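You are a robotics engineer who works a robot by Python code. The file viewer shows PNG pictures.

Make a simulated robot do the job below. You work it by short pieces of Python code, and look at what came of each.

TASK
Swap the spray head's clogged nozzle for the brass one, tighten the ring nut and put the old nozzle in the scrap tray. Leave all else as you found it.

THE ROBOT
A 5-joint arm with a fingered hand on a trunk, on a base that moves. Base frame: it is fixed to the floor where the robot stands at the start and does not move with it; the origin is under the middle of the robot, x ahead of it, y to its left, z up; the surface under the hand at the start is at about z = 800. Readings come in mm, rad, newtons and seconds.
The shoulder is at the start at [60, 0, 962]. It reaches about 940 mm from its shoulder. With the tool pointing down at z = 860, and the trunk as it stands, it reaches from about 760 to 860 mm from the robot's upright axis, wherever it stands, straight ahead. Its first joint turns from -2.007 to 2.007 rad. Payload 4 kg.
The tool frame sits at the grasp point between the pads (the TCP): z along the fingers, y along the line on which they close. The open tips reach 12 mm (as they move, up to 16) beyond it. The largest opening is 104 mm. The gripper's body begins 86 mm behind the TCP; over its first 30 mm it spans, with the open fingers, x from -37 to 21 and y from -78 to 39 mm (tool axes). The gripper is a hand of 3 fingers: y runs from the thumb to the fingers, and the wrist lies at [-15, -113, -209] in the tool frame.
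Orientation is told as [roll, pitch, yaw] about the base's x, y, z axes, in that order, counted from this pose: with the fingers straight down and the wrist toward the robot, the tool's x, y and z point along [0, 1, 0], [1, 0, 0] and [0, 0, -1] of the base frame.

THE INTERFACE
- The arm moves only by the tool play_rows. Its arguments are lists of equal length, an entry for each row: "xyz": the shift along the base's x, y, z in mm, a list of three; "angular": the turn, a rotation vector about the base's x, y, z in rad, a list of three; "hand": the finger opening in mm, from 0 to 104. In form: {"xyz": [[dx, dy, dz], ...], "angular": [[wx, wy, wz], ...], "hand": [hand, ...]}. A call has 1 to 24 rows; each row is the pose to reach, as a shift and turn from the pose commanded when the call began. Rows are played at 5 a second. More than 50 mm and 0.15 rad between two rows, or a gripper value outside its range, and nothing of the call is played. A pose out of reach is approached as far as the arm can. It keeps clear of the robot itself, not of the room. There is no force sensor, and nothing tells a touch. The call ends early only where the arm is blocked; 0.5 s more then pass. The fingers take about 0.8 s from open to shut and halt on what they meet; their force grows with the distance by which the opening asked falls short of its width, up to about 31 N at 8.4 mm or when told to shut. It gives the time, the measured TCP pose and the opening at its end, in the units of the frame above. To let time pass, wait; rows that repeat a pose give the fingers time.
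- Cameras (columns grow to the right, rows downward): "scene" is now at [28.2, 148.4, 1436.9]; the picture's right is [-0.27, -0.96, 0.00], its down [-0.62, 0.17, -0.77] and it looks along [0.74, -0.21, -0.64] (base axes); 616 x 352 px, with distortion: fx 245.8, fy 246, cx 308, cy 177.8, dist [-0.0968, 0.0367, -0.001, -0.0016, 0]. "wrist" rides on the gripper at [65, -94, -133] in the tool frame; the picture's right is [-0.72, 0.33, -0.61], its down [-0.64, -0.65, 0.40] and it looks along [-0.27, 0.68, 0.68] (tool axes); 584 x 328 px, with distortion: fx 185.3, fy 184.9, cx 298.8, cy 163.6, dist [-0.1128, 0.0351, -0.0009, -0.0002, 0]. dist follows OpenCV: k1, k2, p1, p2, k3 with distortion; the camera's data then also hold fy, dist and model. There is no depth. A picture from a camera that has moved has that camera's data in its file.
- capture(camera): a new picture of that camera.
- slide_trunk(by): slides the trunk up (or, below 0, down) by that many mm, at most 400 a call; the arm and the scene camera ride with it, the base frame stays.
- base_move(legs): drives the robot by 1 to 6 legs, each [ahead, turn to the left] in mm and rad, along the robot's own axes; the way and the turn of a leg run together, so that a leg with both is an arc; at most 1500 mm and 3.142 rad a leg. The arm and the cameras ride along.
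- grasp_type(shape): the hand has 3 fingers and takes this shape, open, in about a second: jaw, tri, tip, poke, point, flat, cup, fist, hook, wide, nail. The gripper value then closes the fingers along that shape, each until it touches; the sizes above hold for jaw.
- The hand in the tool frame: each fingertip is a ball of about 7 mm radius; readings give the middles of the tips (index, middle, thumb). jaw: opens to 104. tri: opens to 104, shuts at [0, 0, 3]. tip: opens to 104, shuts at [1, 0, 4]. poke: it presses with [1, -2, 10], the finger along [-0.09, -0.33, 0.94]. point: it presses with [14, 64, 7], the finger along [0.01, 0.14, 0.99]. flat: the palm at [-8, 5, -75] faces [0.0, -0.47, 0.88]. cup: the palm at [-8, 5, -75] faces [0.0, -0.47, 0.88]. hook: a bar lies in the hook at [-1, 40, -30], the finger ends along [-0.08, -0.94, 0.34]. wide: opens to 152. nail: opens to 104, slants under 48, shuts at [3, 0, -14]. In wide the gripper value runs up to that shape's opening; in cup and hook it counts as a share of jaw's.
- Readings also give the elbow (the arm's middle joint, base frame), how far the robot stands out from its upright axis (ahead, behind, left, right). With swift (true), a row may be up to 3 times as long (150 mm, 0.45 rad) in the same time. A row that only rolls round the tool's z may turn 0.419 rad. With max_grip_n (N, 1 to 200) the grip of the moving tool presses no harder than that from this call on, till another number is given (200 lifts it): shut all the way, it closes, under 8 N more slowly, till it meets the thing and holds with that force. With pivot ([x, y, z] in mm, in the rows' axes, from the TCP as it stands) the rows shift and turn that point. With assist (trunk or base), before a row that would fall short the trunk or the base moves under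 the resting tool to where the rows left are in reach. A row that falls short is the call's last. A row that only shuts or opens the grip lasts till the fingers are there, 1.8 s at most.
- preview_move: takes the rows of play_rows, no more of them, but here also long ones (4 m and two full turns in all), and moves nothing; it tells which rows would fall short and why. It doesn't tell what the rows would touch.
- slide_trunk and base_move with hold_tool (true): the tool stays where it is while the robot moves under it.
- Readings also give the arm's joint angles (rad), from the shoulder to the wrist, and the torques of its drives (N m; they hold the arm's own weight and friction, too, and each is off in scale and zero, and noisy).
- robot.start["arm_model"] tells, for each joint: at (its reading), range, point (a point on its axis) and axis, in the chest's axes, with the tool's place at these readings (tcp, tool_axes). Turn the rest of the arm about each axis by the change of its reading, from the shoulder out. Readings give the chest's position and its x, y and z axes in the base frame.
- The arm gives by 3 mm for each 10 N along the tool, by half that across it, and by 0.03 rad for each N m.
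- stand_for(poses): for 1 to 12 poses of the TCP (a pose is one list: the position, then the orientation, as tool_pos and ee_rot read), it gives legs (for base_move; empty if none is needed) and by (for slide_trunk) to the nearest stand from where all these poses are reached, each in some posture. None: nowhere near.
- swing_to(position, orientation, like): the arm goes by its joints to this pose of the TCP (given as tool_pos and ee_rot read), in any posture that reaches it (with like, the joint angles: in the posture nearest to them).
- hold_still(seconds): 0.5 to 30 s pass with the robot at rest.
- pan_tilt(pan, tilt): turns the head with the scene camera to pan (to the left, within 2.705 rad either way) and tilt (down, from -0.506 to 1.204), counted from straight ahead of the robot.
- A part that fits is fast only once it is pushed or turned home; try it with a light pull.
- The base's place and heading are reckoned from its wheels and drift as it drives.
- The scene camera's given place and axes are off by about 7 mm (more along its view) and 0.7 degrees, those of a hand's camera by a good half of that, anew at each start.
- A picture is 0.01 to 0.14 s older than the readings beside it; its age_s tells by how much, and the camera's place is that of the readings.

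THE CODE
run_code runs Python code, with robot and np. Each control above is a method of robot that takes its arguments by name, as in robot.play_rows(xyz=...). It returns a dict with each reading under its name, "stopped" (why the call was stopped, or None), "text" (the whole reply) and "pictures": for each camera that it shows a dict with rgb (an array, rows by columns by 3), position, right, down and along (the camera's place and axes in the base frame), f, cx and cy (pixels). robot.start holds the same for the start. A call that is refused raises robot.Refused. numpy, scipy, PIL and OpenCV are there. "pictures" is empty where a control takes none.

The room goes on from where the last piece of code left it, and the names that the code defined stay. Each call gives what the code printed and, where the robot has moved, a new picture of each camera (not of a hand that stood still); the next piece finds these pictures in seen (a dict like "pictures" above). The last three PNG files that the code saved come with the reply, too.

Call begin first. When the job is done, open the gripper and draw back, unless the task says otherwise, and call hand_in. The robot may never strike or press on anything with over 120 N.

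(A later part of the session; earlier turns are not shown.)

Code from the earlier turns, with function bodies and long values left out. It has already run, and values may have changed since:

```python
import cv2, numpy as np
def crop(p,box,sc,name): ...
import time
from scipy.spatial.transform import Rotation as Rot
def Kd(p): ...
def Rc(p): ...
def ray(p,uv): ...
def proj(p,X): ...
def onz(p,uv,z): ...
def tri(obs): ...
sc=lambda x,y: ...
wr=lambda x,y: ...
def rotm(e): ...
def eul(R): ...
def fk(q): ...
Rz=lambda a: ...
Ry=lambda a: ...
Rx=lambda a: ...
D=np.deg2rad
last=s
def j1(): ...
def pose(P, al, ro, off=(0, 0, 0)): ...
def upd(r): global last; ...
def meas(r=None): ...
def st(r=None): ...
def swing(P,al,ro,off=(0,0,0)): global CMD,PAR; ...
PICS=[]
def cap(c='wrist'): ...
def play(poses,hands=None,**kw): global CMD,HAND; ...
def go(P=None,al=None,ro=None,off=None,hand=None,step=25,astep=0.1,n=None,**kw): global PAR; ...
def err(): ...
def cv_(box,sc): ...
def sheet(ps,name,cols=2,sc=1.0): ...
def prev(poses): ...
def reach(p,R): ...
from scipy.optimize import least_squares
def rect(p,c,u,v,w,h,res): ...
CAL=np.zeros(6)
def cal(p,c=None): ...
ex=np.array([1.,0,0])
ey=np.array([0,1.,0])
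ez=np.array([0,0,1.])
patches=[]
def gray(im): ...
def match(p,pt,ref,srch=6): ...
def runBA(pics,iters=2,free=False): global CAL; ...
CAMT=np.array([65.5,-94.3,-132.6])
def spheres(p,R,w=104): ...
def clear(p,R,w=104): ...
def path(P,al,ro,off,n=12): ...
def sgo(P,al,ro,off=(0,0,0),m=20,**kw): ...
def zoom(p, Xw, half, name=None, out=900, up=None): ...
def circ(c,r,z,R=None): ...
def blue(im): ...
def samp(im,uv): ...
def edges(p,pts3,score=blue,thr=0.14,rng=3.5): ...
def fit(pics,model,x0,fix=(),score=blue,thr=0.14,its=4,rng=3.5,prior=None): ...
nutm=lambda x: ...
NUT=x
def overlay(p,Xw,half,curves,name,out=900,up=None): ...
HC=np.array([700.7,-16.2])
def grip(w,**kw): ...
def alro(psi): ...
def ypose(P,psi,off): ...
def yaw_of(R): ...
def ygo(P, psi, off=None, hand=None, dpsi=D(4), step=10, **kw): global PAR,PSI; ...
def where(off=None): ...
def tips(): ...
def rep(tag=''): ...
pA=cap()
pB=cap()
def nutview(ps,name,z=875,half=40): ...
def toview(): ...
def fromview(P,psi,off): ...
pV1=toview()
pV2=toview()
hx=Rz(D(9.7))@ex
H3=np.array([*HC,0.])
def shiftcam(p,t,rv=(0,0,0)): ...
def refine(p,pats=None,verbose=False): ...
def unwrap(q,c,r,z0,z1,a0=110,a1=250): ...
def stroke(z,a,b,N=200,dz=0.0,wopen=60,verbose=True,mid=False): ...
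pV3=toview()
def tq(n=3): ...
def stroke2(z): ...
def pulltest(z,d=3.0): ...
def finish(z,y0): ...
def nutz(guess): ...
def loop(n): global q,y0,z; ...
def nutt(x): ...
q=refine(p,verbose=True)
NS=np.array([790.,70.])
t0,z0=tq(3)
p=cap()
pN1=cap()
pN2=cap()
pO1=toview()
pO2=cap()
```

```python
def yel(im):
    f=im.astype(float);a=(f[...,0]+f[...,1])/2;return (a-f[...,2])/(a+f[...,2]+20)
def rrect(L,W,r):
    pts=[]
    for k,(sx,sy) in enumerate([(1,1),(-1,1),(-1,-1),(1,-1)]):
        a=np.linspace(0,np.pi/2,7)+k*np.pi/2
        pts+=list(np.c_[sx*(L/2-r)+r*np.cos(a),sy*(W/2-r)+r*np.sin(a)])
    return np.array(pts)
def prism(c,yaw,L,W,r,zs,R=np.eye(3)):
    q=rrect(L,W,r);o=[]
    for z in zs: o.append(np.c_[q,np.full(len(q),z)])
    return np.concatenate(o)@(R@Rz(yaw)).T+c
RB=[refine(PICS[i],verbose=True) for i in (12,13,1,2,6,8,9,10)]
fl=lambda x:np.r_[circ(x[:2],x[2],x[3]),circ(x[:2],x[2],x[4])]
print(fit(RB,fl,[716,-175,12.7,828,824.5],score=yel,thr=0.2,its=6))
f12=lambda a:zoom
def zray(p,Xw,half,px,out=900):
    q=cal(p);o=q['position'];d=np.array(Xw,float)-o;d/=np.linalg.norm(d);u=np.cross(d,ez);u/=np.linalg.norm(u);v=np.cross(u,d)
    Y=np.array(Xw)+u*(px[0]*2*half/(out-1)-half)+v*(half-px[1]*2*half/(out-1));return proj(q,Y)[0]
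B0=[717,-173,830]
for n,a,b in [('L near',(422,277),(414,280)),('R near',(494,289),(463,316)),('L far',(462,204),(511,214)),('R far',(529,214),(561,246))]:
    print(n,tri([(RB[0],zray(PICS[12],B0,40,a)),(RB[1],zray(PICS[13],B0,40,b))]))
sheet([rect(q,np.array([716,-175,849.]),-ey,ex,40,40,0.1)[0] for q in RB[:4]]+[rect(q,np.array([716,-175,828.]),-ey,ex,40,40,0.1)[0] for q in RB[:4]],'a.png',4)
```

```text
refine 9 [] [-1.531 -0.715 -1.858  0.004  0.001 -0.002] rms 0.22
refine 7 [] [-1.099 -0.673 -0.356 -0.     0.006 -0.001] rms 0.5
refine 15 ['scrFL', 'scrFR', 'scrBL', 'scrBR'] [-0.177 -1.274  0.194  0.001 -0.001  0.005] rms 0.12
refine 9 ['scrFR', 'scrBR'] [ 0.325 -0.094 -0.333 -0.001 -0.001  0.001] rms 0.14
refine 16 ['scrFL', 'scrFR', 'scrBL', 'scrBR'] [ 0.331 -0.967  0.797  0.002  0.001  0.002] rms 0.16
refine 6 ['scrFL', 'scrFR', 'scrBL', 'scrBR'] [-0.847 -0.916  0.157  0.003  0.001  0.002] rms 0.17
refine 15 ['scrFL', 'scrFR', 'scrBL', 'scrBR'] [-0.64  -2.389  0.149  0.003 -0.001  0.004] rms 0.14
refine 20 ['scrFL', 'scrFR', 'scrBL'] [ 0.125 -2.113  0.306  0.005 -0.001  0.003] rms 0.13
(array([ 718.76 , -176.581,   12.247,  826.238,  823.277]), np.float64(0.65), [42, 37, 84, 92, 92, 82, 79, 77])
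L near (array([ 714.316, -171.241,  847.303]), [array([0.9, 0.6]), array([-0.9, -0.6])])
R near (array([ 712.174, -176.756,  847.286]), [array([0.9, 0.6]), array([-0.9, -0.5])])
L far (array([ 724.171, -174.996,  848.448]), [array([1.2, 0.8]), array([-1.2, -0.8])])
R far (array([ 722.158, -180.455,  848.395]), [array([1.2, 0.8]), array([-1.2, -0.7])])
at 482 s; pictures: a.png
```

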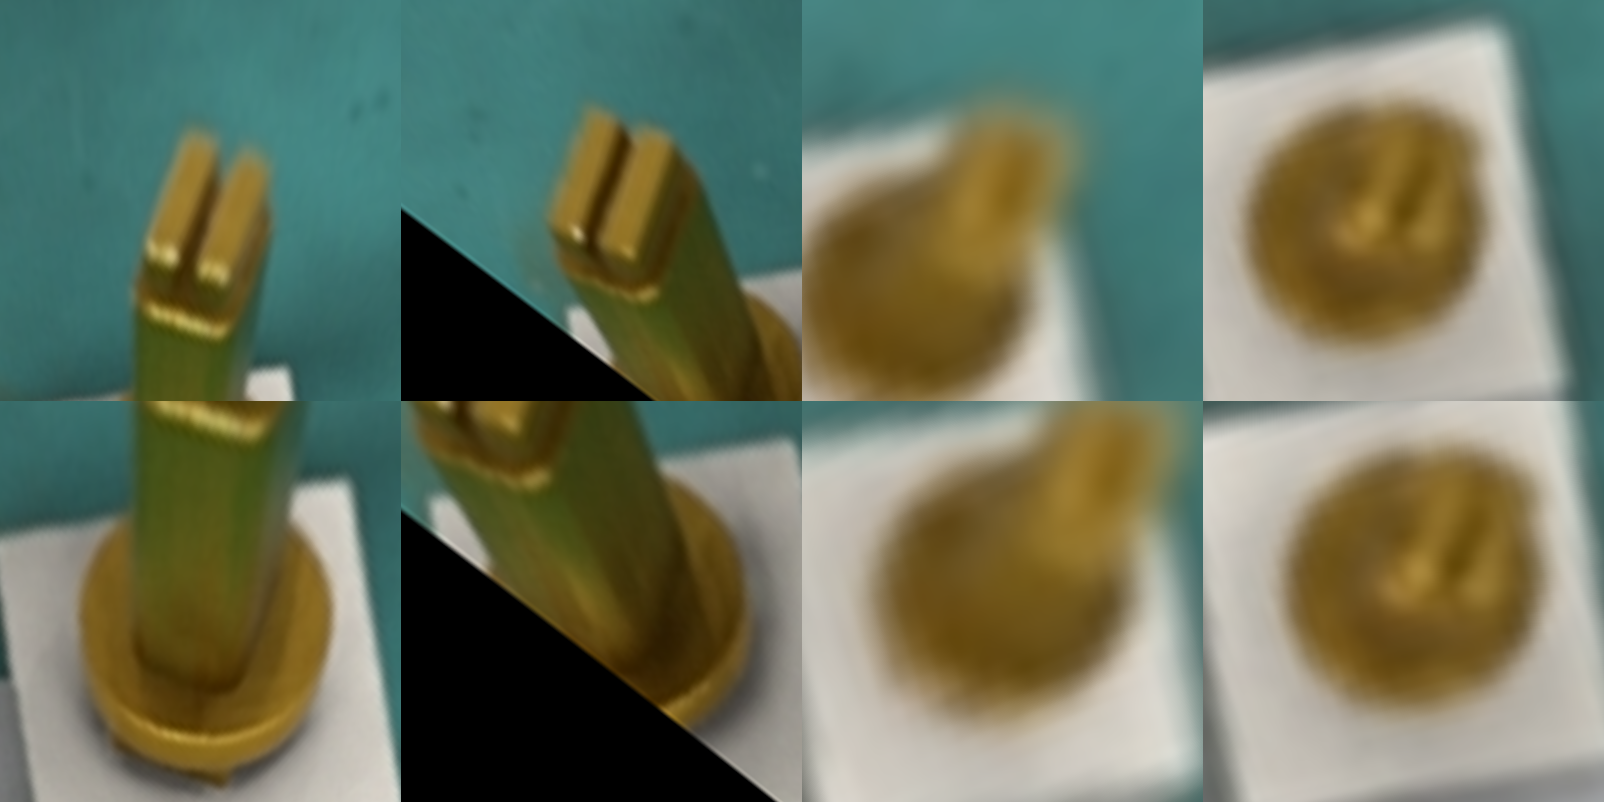

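```python
from scipy.sparse import lil_matrix
WPICS=[p for p in PICS if p['cam']=='wrist']
print(len(WPICS))
# add patches: FLUXER label, mat marks
lab=H3-hx*22+ez*843
print(tri([(refine(pV1),zray(pV1,[*HC,865],45,(255*900/500,440*900/500))),(refine(pO1),proj(refine(pO1),lab)[0])]))
base=[]
for pt in patches:
    ref=gray(rect(cal(PICS[pt[5]]),pt[0],pt[1],pt[2],pt[3],pt[3],pt[4])[0]);base.append(dict(c=pt[0].copy(),u=pt[1],v=pt[2],w=pt[3],res=pt[4],ref=ref,n=pt[6]))
for c,n,i in [([757,-135,800],'stain',2),([770,5,800],'smudge',3)]:
    c=np.array(c,float);base.append(dict(c=c,u=-ey,v=ex,w=36,res=0.6,ref=gray(rect(cal(PICS[i]),c,-ey,ex,36,36,0.6)[0]),n=n))
def match2(q,b,srch=6): return match(q,[b['c'],b['u'],b['v'],b['w'],b['res']],b['ref'],srch)
def fastproj(p,R,o,Xs):
    c=(Xs-o)@R;x=c[:,0]/c[:,2];y=c[:,1]/c[:,2];r2=x*x+y*y;k1,k2,p1,p2,_=p['dist'];g=1+k1*r2+k2*r2*r2
    return np.c_[p['f']*(x*g+2*p1*x*y+p2*(r2+2*x*x))+p['cx'],p['fy']*(y*g+p1*(r2+2*y*y)+2*p2*x*y)+p['cy']]
def BA(pics):
    global CAL
    ob=[]
    for p in pics:
        q=cal(p);o=[(k,match2(q,b)) for k,b in enumerate(base)];o=[a for a in o if a[1] is not None]
        ob.append((np.array([a[0] for a in o],int),np.array([a[1] for a in o]).reshape(-1,2)))
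    nb=len(base);npi=len(pics);C0=np.array([b['c'] for b in base]);Rs=[Rc(p) for p in pics]
    def f(x):
        Xs=x[6:6+3*nb].reshape(-1,3);dx=x[6+3*nb:].reshape(-1,6);Rk=Rot.from_rotvec(x[3:6]).as_matrix();r=[]
        for p,R,(k,uv),d in zip(pics,Rs,ob,dx):
            if len(k): r.append(((fastproj(p,Rot.from_rotvec(d[3:]).as_matrix()@R@Rk,p['position']+R@x[:3]+d[:3],Xs[k])-uv)/0.15).ravel())
        return np.concatenate(r+[(dx/np.array([.6]*3+[.002]*3)).ravel(),x[:3]/4,x[3:6]/.008,(Xs-C0).ravel()/20])
    x0=np.r_[CAL,C0.ravel(),np.zeros(6*npi)]
    sol=least_squares(f,x0,loss='soft_l1',f_scale=1.5,x_scale='jac',max_nfev=15)
    CAL=sol.x[:6];dx=sol.x[6+3*nb:].reshape(-1,6)
    for b,c in zip(base,sol.x[6:6+3*nb].reshape(-1,3)): b['c']=c
    n=2*sum(len(k) for k,_ in ob);print('obs',n//2,'rms',sol.fun[:n].std()*.15,'CAL',CAL,'dx std',dx.std(0),'moved',np.array([b['c'] for b in base])[:5]-C0[:5])
    return dx
sel=PICS[:15]+[pV1,pV2,pV3,pA,pB,pN1,pN2,pO1,pO2]+PICS[-12:-5:2]
t=time.time();dx=BA(sel);print(time.time()-t);print(dx)
```

```text
50
(array([571.695, -22.958, 948.249]), [array([4.4, 0.5]), array([-4.3, -0.4])])
obs 401 rms 0.0892427624915439 CAL [ 0.647 -2.142 -0.103 -0.003  0.003  0.003] dx std [0.51  0.444 0.488 0.001 0.001 0.001] moved [[-0.076  0.843  1.231]
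 [-0.319  1.085  1.802]
 [-0.479  0.676  1.946]
 [-0.203  0.988  1.499]
 [-1.646 -0.504  1.43 ]]
17.18104338645935
[[-0.122 -0.747 -0.143 -0.     0.001  0.   ]
 [-0.024  0.328  0.601 -0.     0.     0.001]
 [ 0.213  0.641  0.002  0.     0.    -0.002]
 [-0.169 -0.25  -0.287 -0.001 -0.     0.   ]
 [-0.378  0.392  0.663  0.001 -0.     0.   ]
 [-0.467 -0.6    1.302 -0.001  0.001 -0.001]
 [-0.055  0.605  0.616 -0.     0.001 -0.001]
 [ 0.17  -0.121 -0.004  0.    -0.001 -0.001]
 [-0.36   0.318  0.13   0.002  0.     0.   ]
 [-0.376 -0.251  0.351 -0.001 -0.002 -0.001]
 [ 0.142 -0.277  0.651  0.    -0.001 -0.002]
 [-0.276  0.77  -0.239  0.     0.    -0.001]
 [ 0.257  0.027 -0.084 -0.001 -0.    -0.001]
 [ 0.179  0.109 -0.248 -0.002  0.     0.   ]
 [ 0.069 -0.09  -0.125 -0.001  0.    -0.   ]
 [ 0.156  0.1   -0.148 -0.     0.     0.   ]
 [ 1.11  -0.158 -1.329  0.     0.002 -0.001]
 [ 0.377 -0.017 -0.329 -0.     0.001  0.   ]
 [-0.328  0.584 -0.819  0.002  0.001 -0.   ]
 [-0.716  0.391  0.002  0.001  0.001 -0.001]
 [ 0.957 -0.393 -0.38  -0.     0.001  0.   ]
 [-0.537 -0.334  0.261 -0.001  0.     0.001]
 [-0.291  0.325  0.058  0.001 -0.001  0.001]
 [ 0.529  0.671 -0.363  0.001 -0.     0.002]
 [-0.135 -0.659  0.003  0.     0.001  0.001]
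 [-0.116 -0.608  0.135 -0.    -0.002  0.001]
 [ 1.663  0.113 -0.168  0.001 -0.     0.002]
 [ 0.201 -0.675 -0.182 -0.001  0.001 -0.002]]
at 482 s; pictures: none, as the robot has not moved
```

```python
def refine(p,verbose=False):
    q=shiftcam(p,[0,0,0]);x=np.zeros(6);q0=q;R=Rc(q0)
    o=[(b,match2(q,b)) for b in base];o=[a for a in o if a[1] is not None]
    if not o: print('no patches');return q
    A=np.array([b['c'] for b,_ in o]);B=np.array([uv for _,uv in o])
    sol=least_squares(lambda x:np.r_[(fastproj(p,Rot.from_rotvec(x[3:]).as_matrix()@R,q0['position']+x[:3],A)-B).ravel()/0.12,x[:3]/0.6,x[3:]/0.0015],x,loss='soft_l1',f_scale=1.5,x_scale=[1,1,1,.003,.003,.003])
    x=sol.x;q=shiftcam(p,x[:3],x[3:]);q['dx']=x
    if verbose: print('refine',len(o),[b['n'] for b,_ in o if not b['n'].startswith('pl')],x,'rms',(sol.fun[:2*len(o)]*0.12).std().round(2))
    return q
RP=[refine(p) for p in PICS[:15]]
x,e,n=fit(RP,nutm,NUT);print('nut',x,e);NUT=x
RB=[RP[i] for i in (12,13,1,2,6,8,9,10)]
xb,e,n=fit(RB,fl,[718,-176,12.4,828,824.5],score=yel,thr=0.2,its=6);print('brass flange',xb,e,n)
for n,a,b in [('L near',(422,277),(414,280)),('R near',(494,289),(463,316)),('L far',(462,204),(511,214)),('R far',(529,214),(561,246))]:
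    CALs=CAL.copy();CAL=np.array([0.887,-2.229,0.239,-0.003,0.002,0.002]);ua,ub=zray(PICS[12],B0,40,a),zray(PICS[13],B0,40,b);CAL=CALs
    print(n,tri([(RB[0],ua),(RB[1],ub)]))
def noz(c,yaw,R=np.eye(3)):
    # c: centre of flange top
    return [circ(c,12.5,0,R),circ(c,12.5,-3.2,R),prism(c,yaw,15.5,12,2.5,[0,20.5],R),prism(c,yaw,13.5,9.5,1,[23],R)]
qO1,qO2=refine(pO1,True),refine(pO2,True)
cB=np.array([xb[0],xb[1],828.])
ims=[overlay(RB[0],cB+[0,0,8],25,noz(cB,D(-21)),None,600),overlay(RB[1],cB+[0,0,8],25,noz(cB,D(-21)),None,600)]
cO=np.array([*NUT[:2],879.5])
ims+=[overlay(q,cO+[0,0,8],25,noz(cO,D(99.7)),None,600) for q in (qO1,qO2)]
sheet(ims,'a.png',2)
```

```text
nut [700.816 -16.033  19.996 883.628 865.331] 0.38
brass flange [ 717.969 -175.474   12.247  829.047  824.492] 0.63 [72, 35, 86, 92, 92, 84, 78, 78]
L near (array([ 714.727, -170.912,  849.185]), [array([-0.1, -0.1]), array([0.1, 0.1])])
R near (array([ 712.587, -176.379,  849.201]), [array([-0.2, -0.1]), array([0.2, 0.1])])
L far (array([ 724.427, -174.595,  850.382]), [array([0.3, 0.2]), array([-0.3, -0.2])])
R far (array([ 722.414, -180.   ,  850.358]), [array([0.3, 0.2]), array([-0.3, -0.2])])
refine 14 [] [-0.42   0.493  0.062  0.001 -0.001  0.   ] rms 0.06
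refine 11 [] [ 0.515  0.762 -0.405  0.001 -0.     0.001] rms 0.11
at 482 s; pictures: a.png
```

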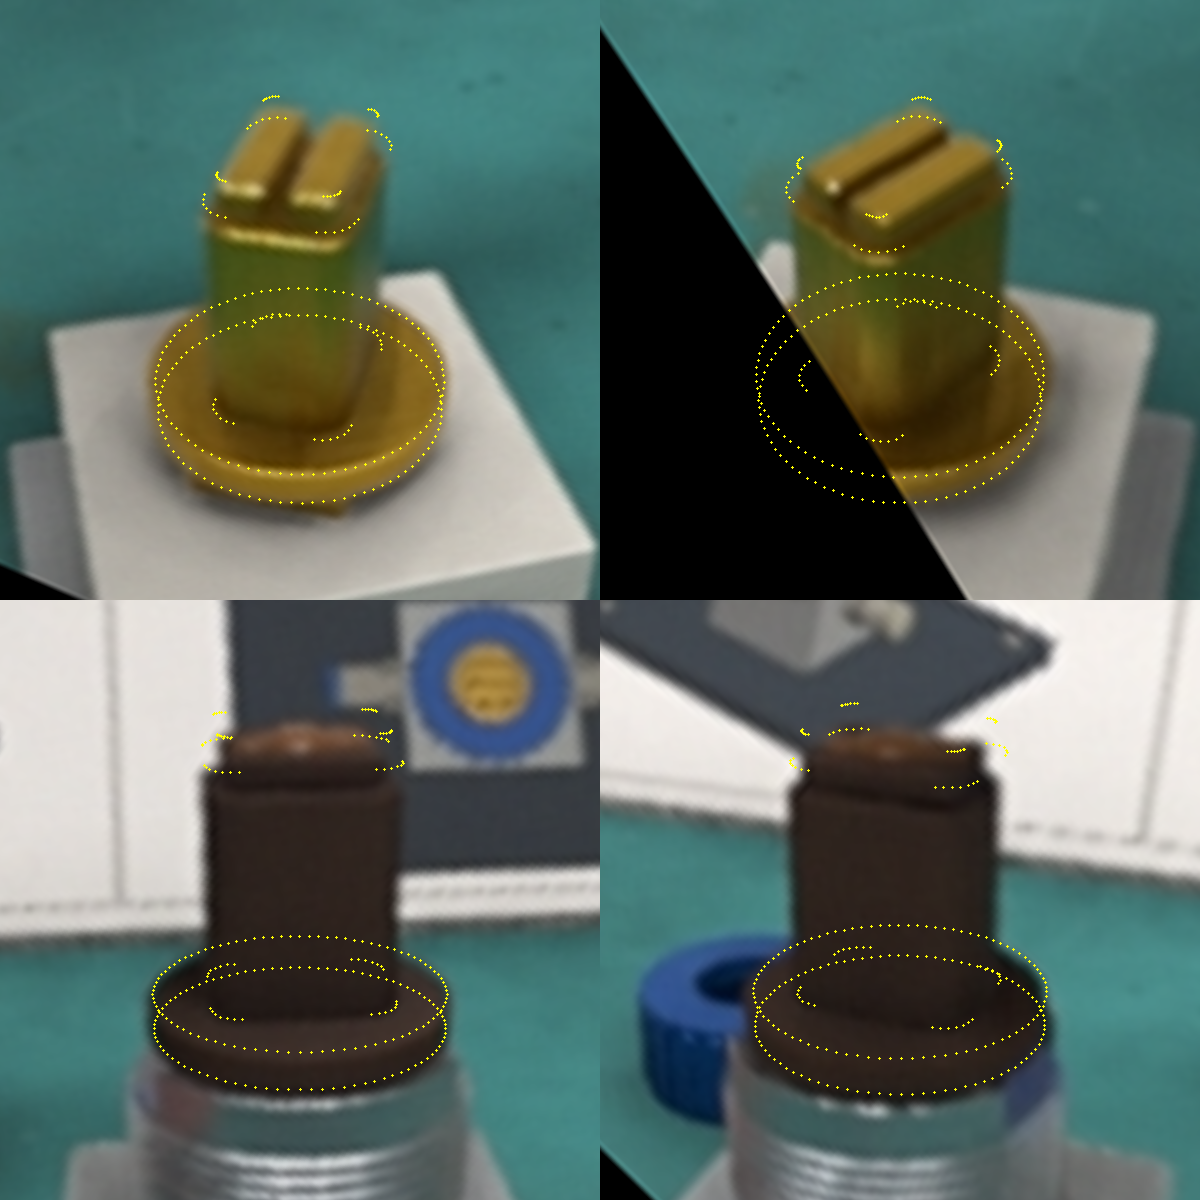

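```python
HC=np.array([700.8,-16.05])
from scipy.optimize import brentq
def psi_for(P,yaw,off): return brentq(lambda s:yaw_of(ypose(P,s,off)[1])-yaw,D(-52),D(52))
OFFZ=np.array([0.7,0,3.0])
psH=psi_for([*HC,890],9.7,OFFZ);print(np.degrees(psH))
sgo([600,-60,1010],D(80),D(-105),CAMT,m=15)
sgo([*HC,960],*alro(psH),OFFZ,m=15)
upd(robot.grasp_type(shape='tip'));HAND=104;grip(36)
ygo([*HC,905],psH,step=10);ygo([*HC,890],psH,step=4);robot.hold_still(seconds=0.5)
p=cap();q=refine(p,True);rep();print(tips())
def noz(c,yaw,R=np.eye(3)):
    return [circ(c,12.9,0,R)[::2],circ(c,12.9,-3.5,R)[::2],prism(c,yaw,15,11.5,2.5,[0,19.3],R),prism(c,yaw,13,9.3,1,[22],R)]
def tipsq(q):
    # fingertips carried with the refined camera
    p,R=meas();t=np.array(last['fingertips']);return t
cO=np.array([*HC,879.])
overlay(q,cO+[0,0,8],35,noz(cO,D(99.7))+[tips()],'a.png');
```

```text
11.673079510166733
clear {'table': (115, 5), 'head': (25, 5), 'brass': (121, 4), 'placard': (160, 0), 'tray': (126, 5)}
clear {'table': (150, 0), 'head': (51, 0), 'brass': (155, 1), 'placard': (218, 0), 'tray': (156, 0)}
refine 14 ['scrFL', 'scrFR', 'scrBL'] [ 0.398 -0.506  0.041 -0.     0.001  0.001] rms 0.07
 yaw 9.9 (cmd 9.7) at [701.663 -16.187 890.727] w 34.9 tips [[0.1, 25.5, 4.4], [-8.9, -3.7, -46.6], [-0.1, -26.0, 3.2]] tq [0.05, -17.88, 0.77, -7.82, -0.12, -0.5, -0.09]
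[[726.922 -12.599 889.44 ]
 [698.298 -18.425 941.221]
 [676.192 -21.472 890.656]]
at 495 s; pictures: scene, wrist, a.png
```

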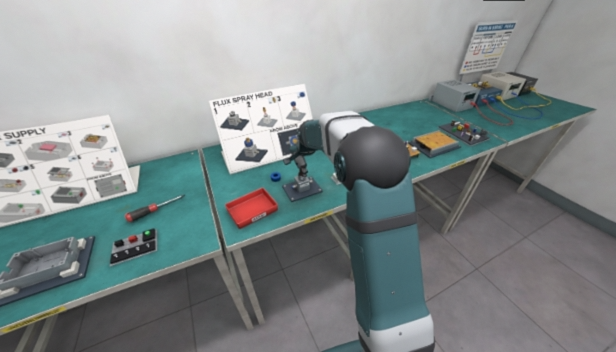

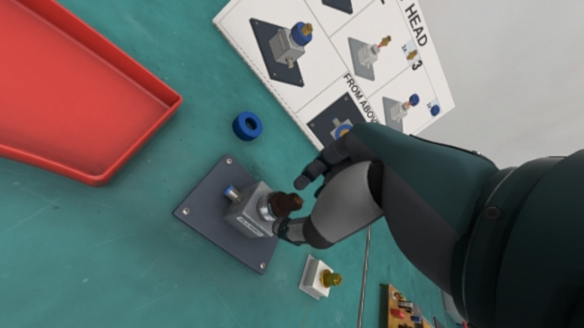

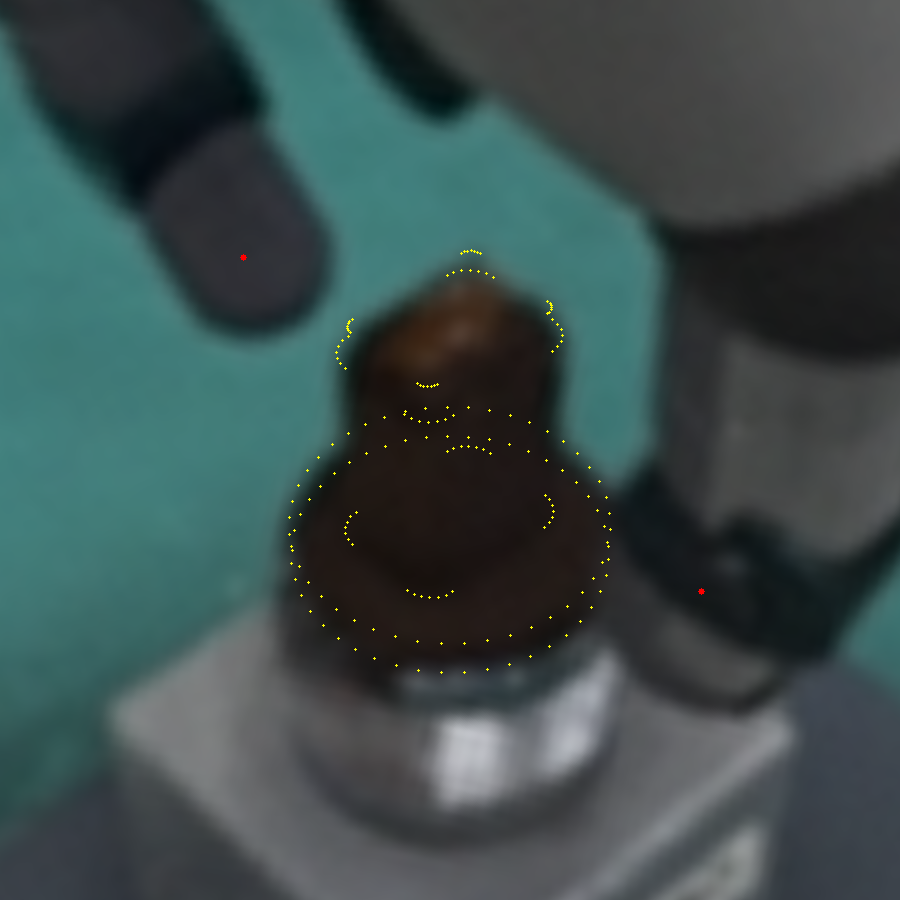

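```python
grip(0,max_grip_n=15);t0,z0=tq(2);rep('shut');pOg=refine(cap())
for zz in (892,895,899,904,910):
    ygo([*HC,zz],psH,step=2);t1,z1=tq(1);print(zz,(t1-t0)[[0,1,3,5]],z1,last['width'])
    if (t1-t0)[1]<-6: break
p=cap();q=refine(p,True);rep()
sheet([zoom(pOg,[*HC,885],40,out=600),zoom(q,[*HC,890],40,out=600)],'a.png')
```

```text
shut yaw 9.7 (cmd 9.7) at [697.85  -15.58  889.928] w 4.8 tips [[7.0, -3.5, -1.2], [-9.8, -2.5, -57.4], [-0.1, -7.0, 0.9]] tq [2.17, -17.18, 0.8, -9.66, -0.1, -2.04, -0.23]
892 [ 0.725  0.795 -0.475 -0.13 ] [696.643 -14.981 892.928] 2.6
895 [ 5.145 -0.985 -0.765 -0.13 ] [697.546 -10.984 894.627] 1.6
899 [-2.915  0.155 -0.475 -0.16 ] [698.049 -16.28  899.328] 0.1
904 [-2.075 -1.425 -0.505 -0.26 ] [698.543 -17.081 903.628] 0.1
910 [-2.665 -0.425  2.285  1.64 ] [701.155 -16.279 909.228] 0.1
refine 16 ['scrFL', 'scrFR', 'scrBL', 'stain'] [-0.514  0.1   -0.481  0.001  0.     0.001] rms 0.08
 yaw 9.9 (cmd 9.7) at [701.155 -16.279 909.228] w 0.1 tips [[3.5, -0.2, 3.0], [-9.0, -4.0, -49.0], [-5.3, -4.7, 2.5]] tq [-0.07, -18.08, 0.71, -7.54, -0.11, -0.55, -0.09]
at 506 s; pictures: scene, wrist, a.png
```

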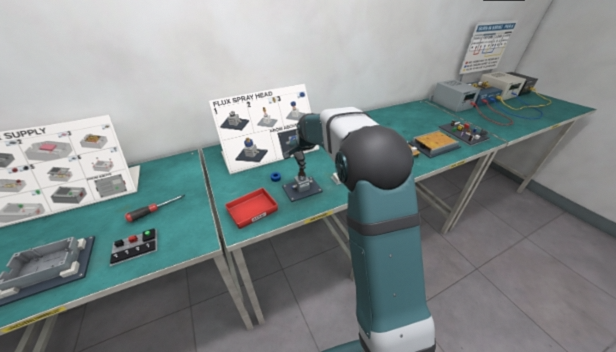

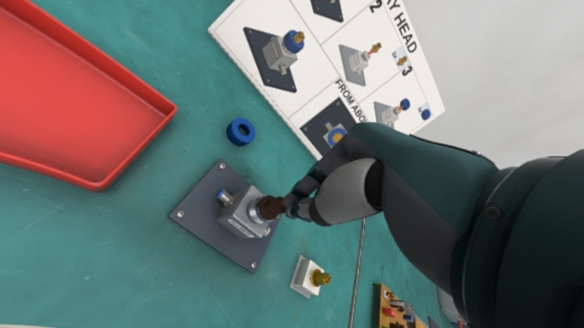

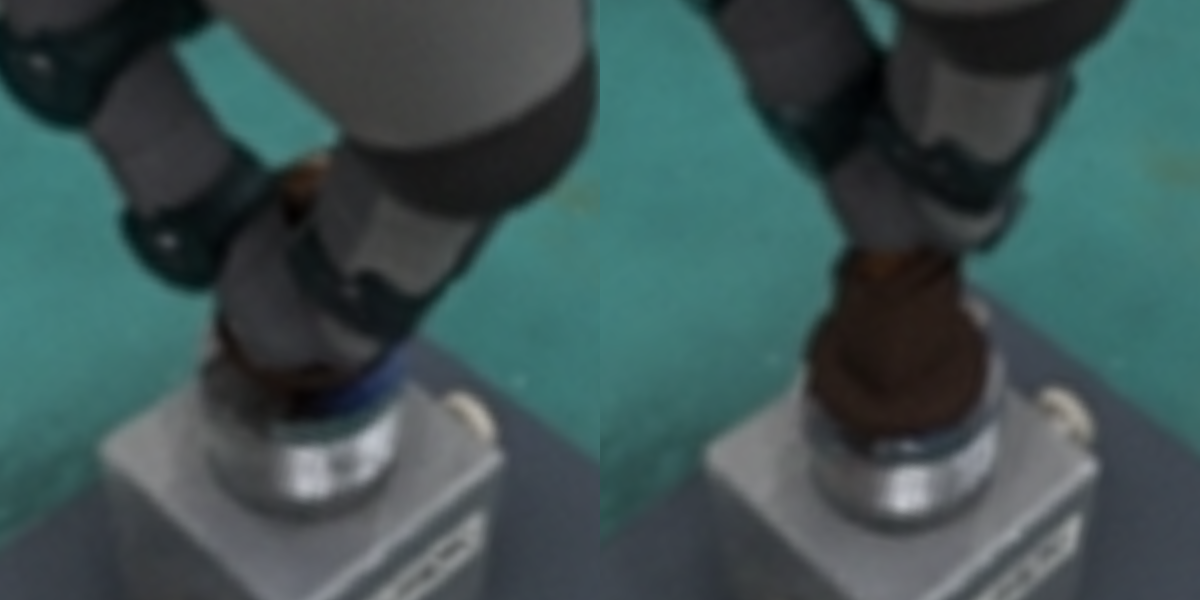

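```python
ygo([*HC,920],psH,step=5);grip(36,max_grip_n=200);rep()
ygo([*HC,960],psH,step=15)
pO3=toview();qO3=refine(pO3,True)
sheet([overlay(q,cO+[0,0,3],28,noz(cO,D(99.7)),None,600) for q in (qO1,qO3)],'a.png')
```

```text
yaw 9.9 (cmd 9.8) at [700.955 -16.279 919.728] w 36.1 tips [[0.6, 25.3, 4.4], [-10.3, -3.9, -47.1], [0.0, -25.4, 2.4]] tq [-0.15, -17.69, 0.8, -7.67, -0.09, -0.57, -0.1]
clear {'table': (157, 0), 'head': (57, 0), 'brass': (155, 2), 'placard': (211, 0), 'tray': (164, 0)}
clear {'table': (100, 11), 'head': (28, 7), 'brass': (153, 11), 'placard': (176, 0), 'tray': (94, 5)}
refine 13 [] [-0.549 -0.159 -0.292 -0.     0.    -0.   ] rms 0.06
at 518 s; pictures: scene, wrist, a.png
```

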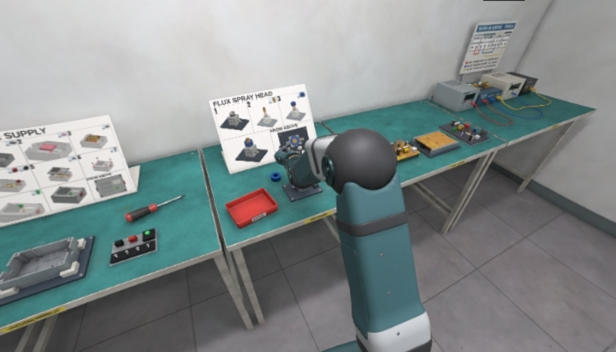

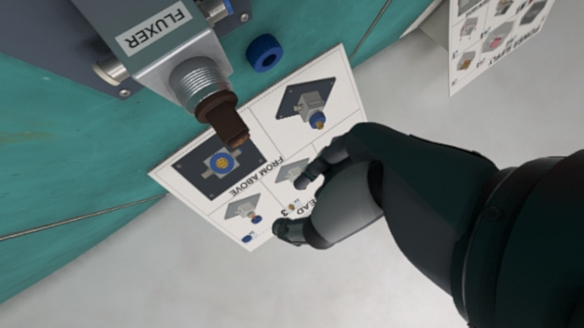

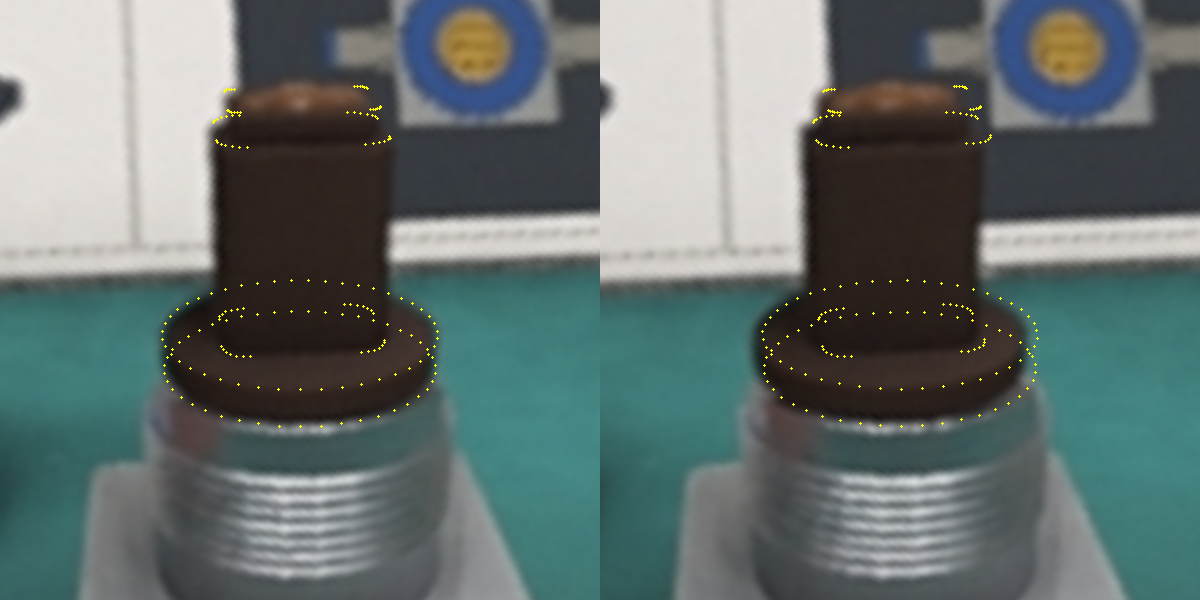

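```python
sgo([595,-25,1010],D(80),D(-105),CAMT,m=15)
sgo([*HC,960],*alro(psH),OFFZ,m=15)
for shp in ['tip','tri','jaw']:
    r=upd(robot.grasp_type(shape=shp));HAND=104;print(shp)
    for w in [32,26,22,18,14,10,6,2]:
        r=grip(w);upd(robot.hold_still(seconds=0.5));print(w,last['width'],last['fingertips'])
```

```text
clear {'table': (107, 11), 'head': (35, 7), 'brass': (156, 11), 'placard': (180, 0), 'tray': (101, 5)}
clear {'table': (150, 0), 'head': (50, 0), 'brass': (153, 1), 'placard': (224, 0), 'tray': (155, 0)}
tip
32 34.0 [[0.1, 23.8, 3.2], [-8.3, -4.7, -46.2], [0.1, -24.0, 3.2]]
26 25.6 [[-0.6, 19.5, 4.1], [-8.3, -4.7, -46.2], [0.1, -21.5, 2.7]]
22 20.7 [[0.5, 17.8, 4.0], [-8.5, -3.6, -47.4], [-0.2, -17.9, 2.2]]
18 18.4 [[1.0, 15.8, 4.4], [-8.5, -3.6, -47.4], [0.1, -16.1, 3.0]]
14 13.1 [[-0.4, 14.4, 4.3], [-8.6, -4.0, -47.5], [0.4, -15.2, 2.1]]
10 9.4 [[0.4, 11.4, 3.9], [-8.6, -4.0, -47.5], [0.5, -13.6, 2.6]]
6 4.4 [[0.5, 9.1, 3.9], [-9.5, -4.2, -48.7], [0.8, -9.7, 3.7]]
2 0.2 [[5.0, -14.3, -6.1], [-9.2, -2.3, -54.7], [-5.9, 9.3, -4.3]]
tri
32 31.4 [[9.4, 23.0, 4.1], [-8.3, 23.7, 3.8], [-1.7, -23.9, 2.7]]
26 24.0 [[7.8, 19.8, 4.5], [-8.8, 19.5, 3.8], [-0.1, -20.4, 3.2]]
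22 22.7 [[8.7, 18.7, 4.5], [-9.1, 18.2, 3.8], [-0.6, -19.2, 3.9]]
18 15.5 [[9.2, 15.9, 3.7], [-9.4, 15.3, 3.9], [0.0, -15.4, 3.3]]
14 13.2 [[9.0, 13.6, 3.7], [-8.8, 14.1, 3.5], [0.0, -15.4, 3.3]]
10 9.3 [[7.9, 12.9, 3.6], [-9.4, 12.1, 4.2], [0.5, -13.8, 2.8]]
6 4.0 [[8.9, 10.1, 3.7], [-9.4, 9.9, 4.2], [0.2, -10.4, 3.0]]
2 0.0 [[8.4, 0.9, 2.6], [-9.7, 0.4, 0.6], [1.7, 5.7, -1.4]]
jaw
32 32.1 [[6.2, 23.6, 3.5], [-10.7, 22.9, 4.3], [0.6, -23.9, 3.1]]
26 22.6 [[5.9, 19.2, 3.8], [-10.7, 19.9, 4.2], [0.7, -20.0, 2.9]]
22 21.0 [[5.9, 18.1, 4.5], [-10.9, 18.4, 3.8], [0.7, -20.0, 2.9]]
18 18.3 [[6.1, 16.3, 4.3], [-10.9, 16.2, 3.9], [0.1, -15.9, 2.8]]
14 15.0 [[6.0, 14.3, 4.1], [-11.9, 14.4, 3.0], [0.4, -15.2, 3.1]]
10 9.6 [[6.4, 11.6, 4.3], [-11.4, 12.4, 2.8], [-0.7, -12.8, 4.0]]
6 6.3 [[6.6, 10.4, 4.3], [-10.4, 10.0, 4.6], [-0.1, -11.6, 2.8]]
2 0.0 [[5.9, 3.2, 3.6], [-12.8, -0.1, 2.2], [-2.5, 1.8, 0.4]]
at 562 s; pictures: scene, wrist
```

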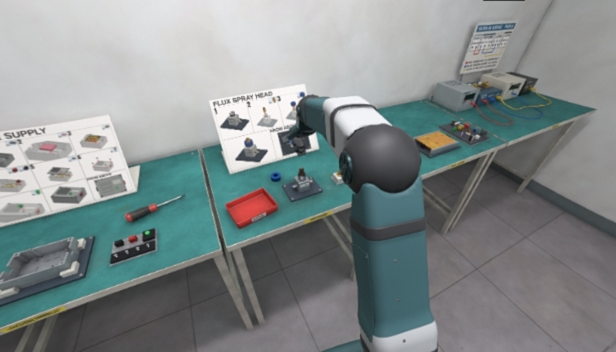

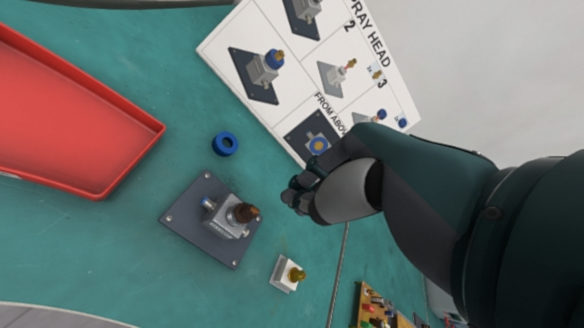

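```python
upd(robot.grasp_type(shape='tip'));HAND=104;grip(30)
OFFZ=np.array([0.4,0,3.2])
ygo([*HC,905],psH,OFFZ,step=10);ygo([*HC,890],psH,step=4);robot.hold_still(seconds=0.5);rep('open')
grip(20);rep('20')
grip(0,max_grip_n=5);rep('shut')
for k in range(3): upd(robot.hold_still(seconds=1));rep(k)
pOg=refine(cap(),True)
overlay(pOg,cO+[0,0,8],35,noz(cO,D(99.7))+[tips()],'a.png');
```

```text
open yaw 9.6 (cmd 9.7) at [701.03  -16.198 890.577] w 30.5 tips [[0.4, 21.8, 3.5], [-8.8, -4.2, -47.3], [-1.1, -23.2, 3.1]] tq [-0.09, -18.18, 0.8, -7.4, -0.09, -0.59, -0.07]
20 yaw 9.7 (cmd 9.7) at [700.83  -16.198 890.677] w 20.5 tips [[1.0, 10.7, 2.0], [-9.3, -3.3, -50.3], [1.4, -11.8, 0.5]] tq [-0.05, -17.87, 0.72, -7.57, -0.09, -0.66, -0.08]
shut yaw 9.7 (cmd 9.7) at [701.53  -17.598 889.477] w 16.9 tips [[1.9, 11.2, 3.2], [-8.0, -2.4, -56.3], [0.0, -12.8, 2.0]] tq [0.23, -17.6, 0.82, -7.09, -0.1, -0.5, -0.1]
0 yaw 9.7 (cmd 9.7) at [701.53  -17.698 889.577] w 15.2 tips [[1.9, 11.2, 3.2], [-8.3, -2.6, -56.9], [0.8, -12.9, 2.1]] tq [0.03, -17.21, 0.76, -7.05, -0.11, -0.42, -0.1]
1 yaw 9.7 (cmd 9.7) at [701.53  -17.698 889.577] w 15.2 tips [[1.9, 11.2, 3.2], [-8.3, -2.6, -56.9], [0.8, -12.9, 2.1]] tq [0.02, -17.18, 0.71, -7.03, -0.08, -0.38, -0.1]
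2 yaw 9.7 (cmd 9.7) at [701.53  -17.698 889.577] w 14.3 tips [[1.9, 11.2, 3.2], [-8.3, -2.6, -56.9], [0.8, -12.9, 2.1]] tq [0.12, -17.5, 0.8, -6.87, -0.07, -0.43, -0.07]
refine 14 ['scrFL', 'scrFR', 'scrBL'] [-0.611 -0.222 -0.182 -0.     0.002 -0.   ] rms 0.06
at 572 s; pictures: scene, wrist, a.png
```

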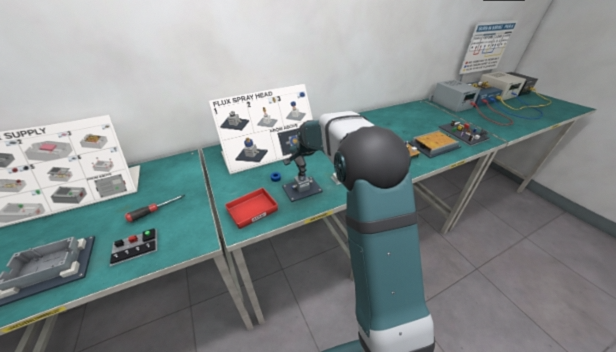

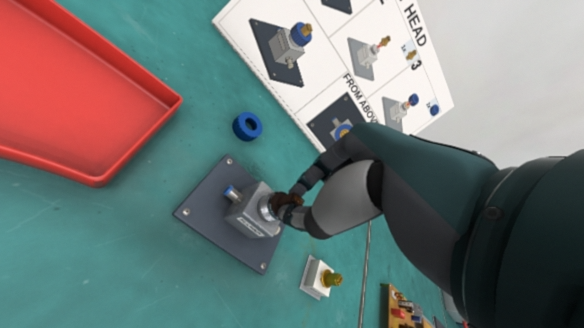

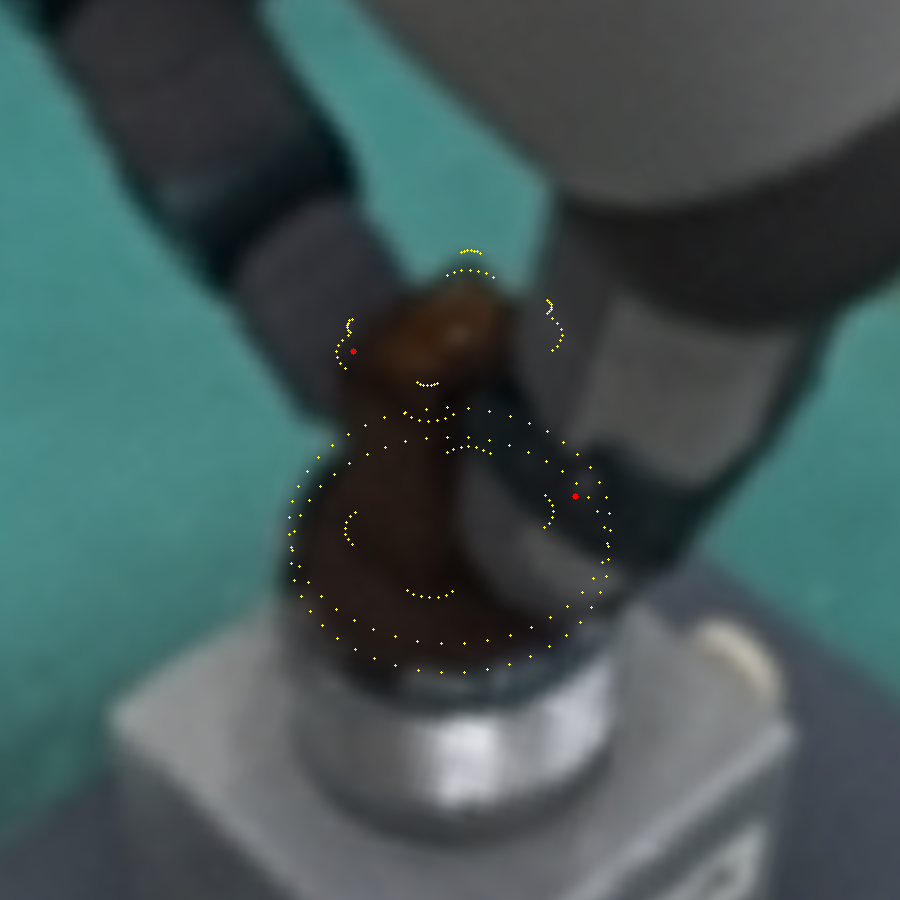

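```python
t0,z0=tq(2)
for zz in (892,895,899,904,910,920):
    ygo([*HC,zz],psH,step=2);t1,z1=tq(1);print(zz,(t1-t0)[[0,1,3,5]],z1,last['fingertips'])
    if (t1-t0)[1]<-6: break
p=cap();q=refine(p,True);rep()
sheet([zoom(pOg,[*HC,885],40,out=600),zoom(q,[*HC,895],40,out=600)],'a.png')
```

```text
892 [ 0.055 -1.43  -0.885 -0.16 ] [700.53  -17.698 892.477] [[0.9, 11.3, 3.5], [-8.3, -2.6, -56.9], [1.3, -11.9, 2.7]]
895 [ 0.055 -1.38  -0.925 -0.18 ] [700.73  -16.298 894.777] [[0.9, 11.3, 3.5], [-8.3, -2.6, -56.9], [1.3, -11.9, 2.7]]
899 [-0.015 -1.26  -0.935 -0.17 ] [700.93  -16.298 899.477] [[0.9, 11.3, 3.5], [-8.3, -2.6, -56.9], [1.3, -11.9, 2.7]]
904 [-0.115 -1.21  -0.885 -0.18 ] [701.53  -17.098 904.777] [[0.9, 11.3, 3.5], [-8.3, -2.6, -56.9], [1.3, -11.9, 2.7]]
910 [ 0.125 -1.2   -0.975 -0.15 ] [700.73  -15.698 909.977] [[0.9, 11.3, 3.5], [-8.3, -2.6, -56.9], [1.3, -11.9, 2.7]]
920 [-0.035 -0.93  -1.085 -0.17 ] [700.23  -16.098 920.177] [[0.9, 11.3, 3.5], [-8.3, -2.6, -56.9], [1.3, -11.9, 2.7]]
refine 15 ['scrFL', 'scrFR', 'scrBL'] [ 0.213 -0.346  0.102 -0.    -0.001 -0.   ] rms 0.07
 yaw 9.7 (cmd 9.7) at [700.23  -16.098 920.177] w 11.9 tips [[0.9, 11.3, 3.5], [-8.3, -2.6, -56.9], [1.3, -11.9, 2.7]] tq [-0.08, -17.86, 0.77, -7.99, -0.12, -0.63, -0.08]
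at 582 s; pictures: scene, wrist, a.png
```

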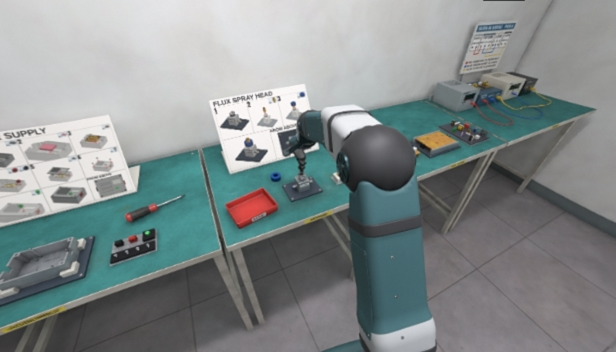

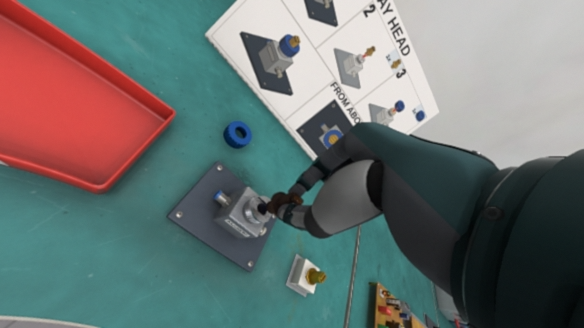

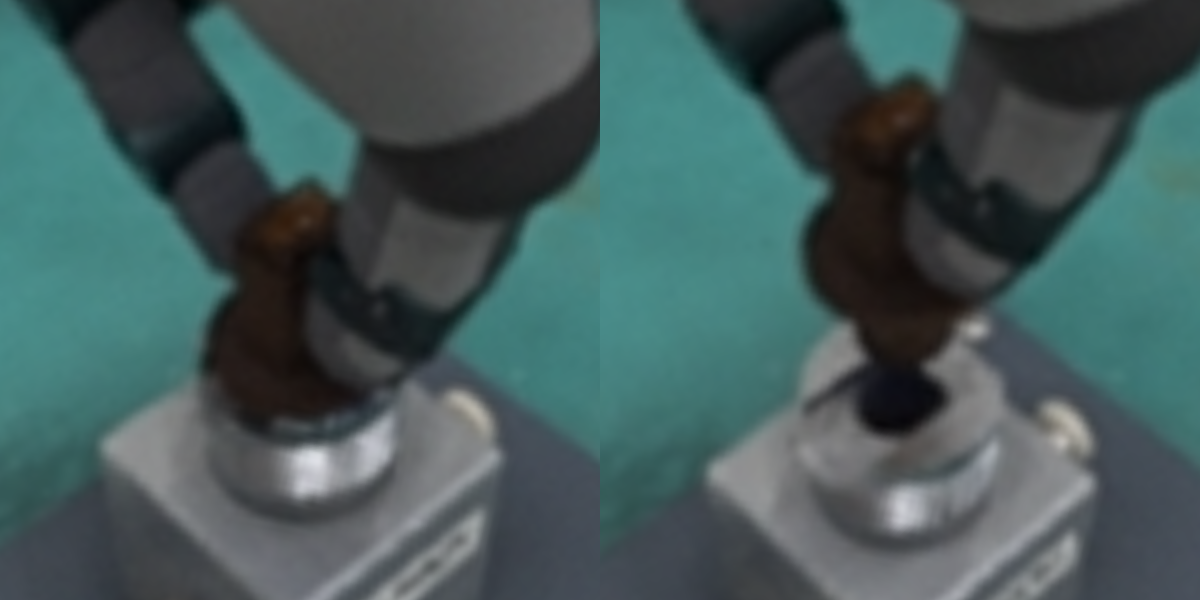

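```python
qHeldOld=q
ygo([*HC,950],psH,step=6);p=cap();q=refine(p,True);qHeldOld2=q
c=np.array([660,170,0.])
sheet([rect(r_,c+[0,0,zz],-ey,ex,300,240,0.6)[0] for zz in(803,825) for r_ in (RP[0],RP[5],RP[6])],'a.png',3)
zoom(q,[*HC,905],60,'b.png');
```

```text
refine 16 ['scrFL', 'scrFR', 'scrBL', 'smudge'] [-0.659 -0.148  0.932  0.    -0.001  0.001] rms 0.08
at 583 s; pictures: scene, wrist, a.png, b.png
```

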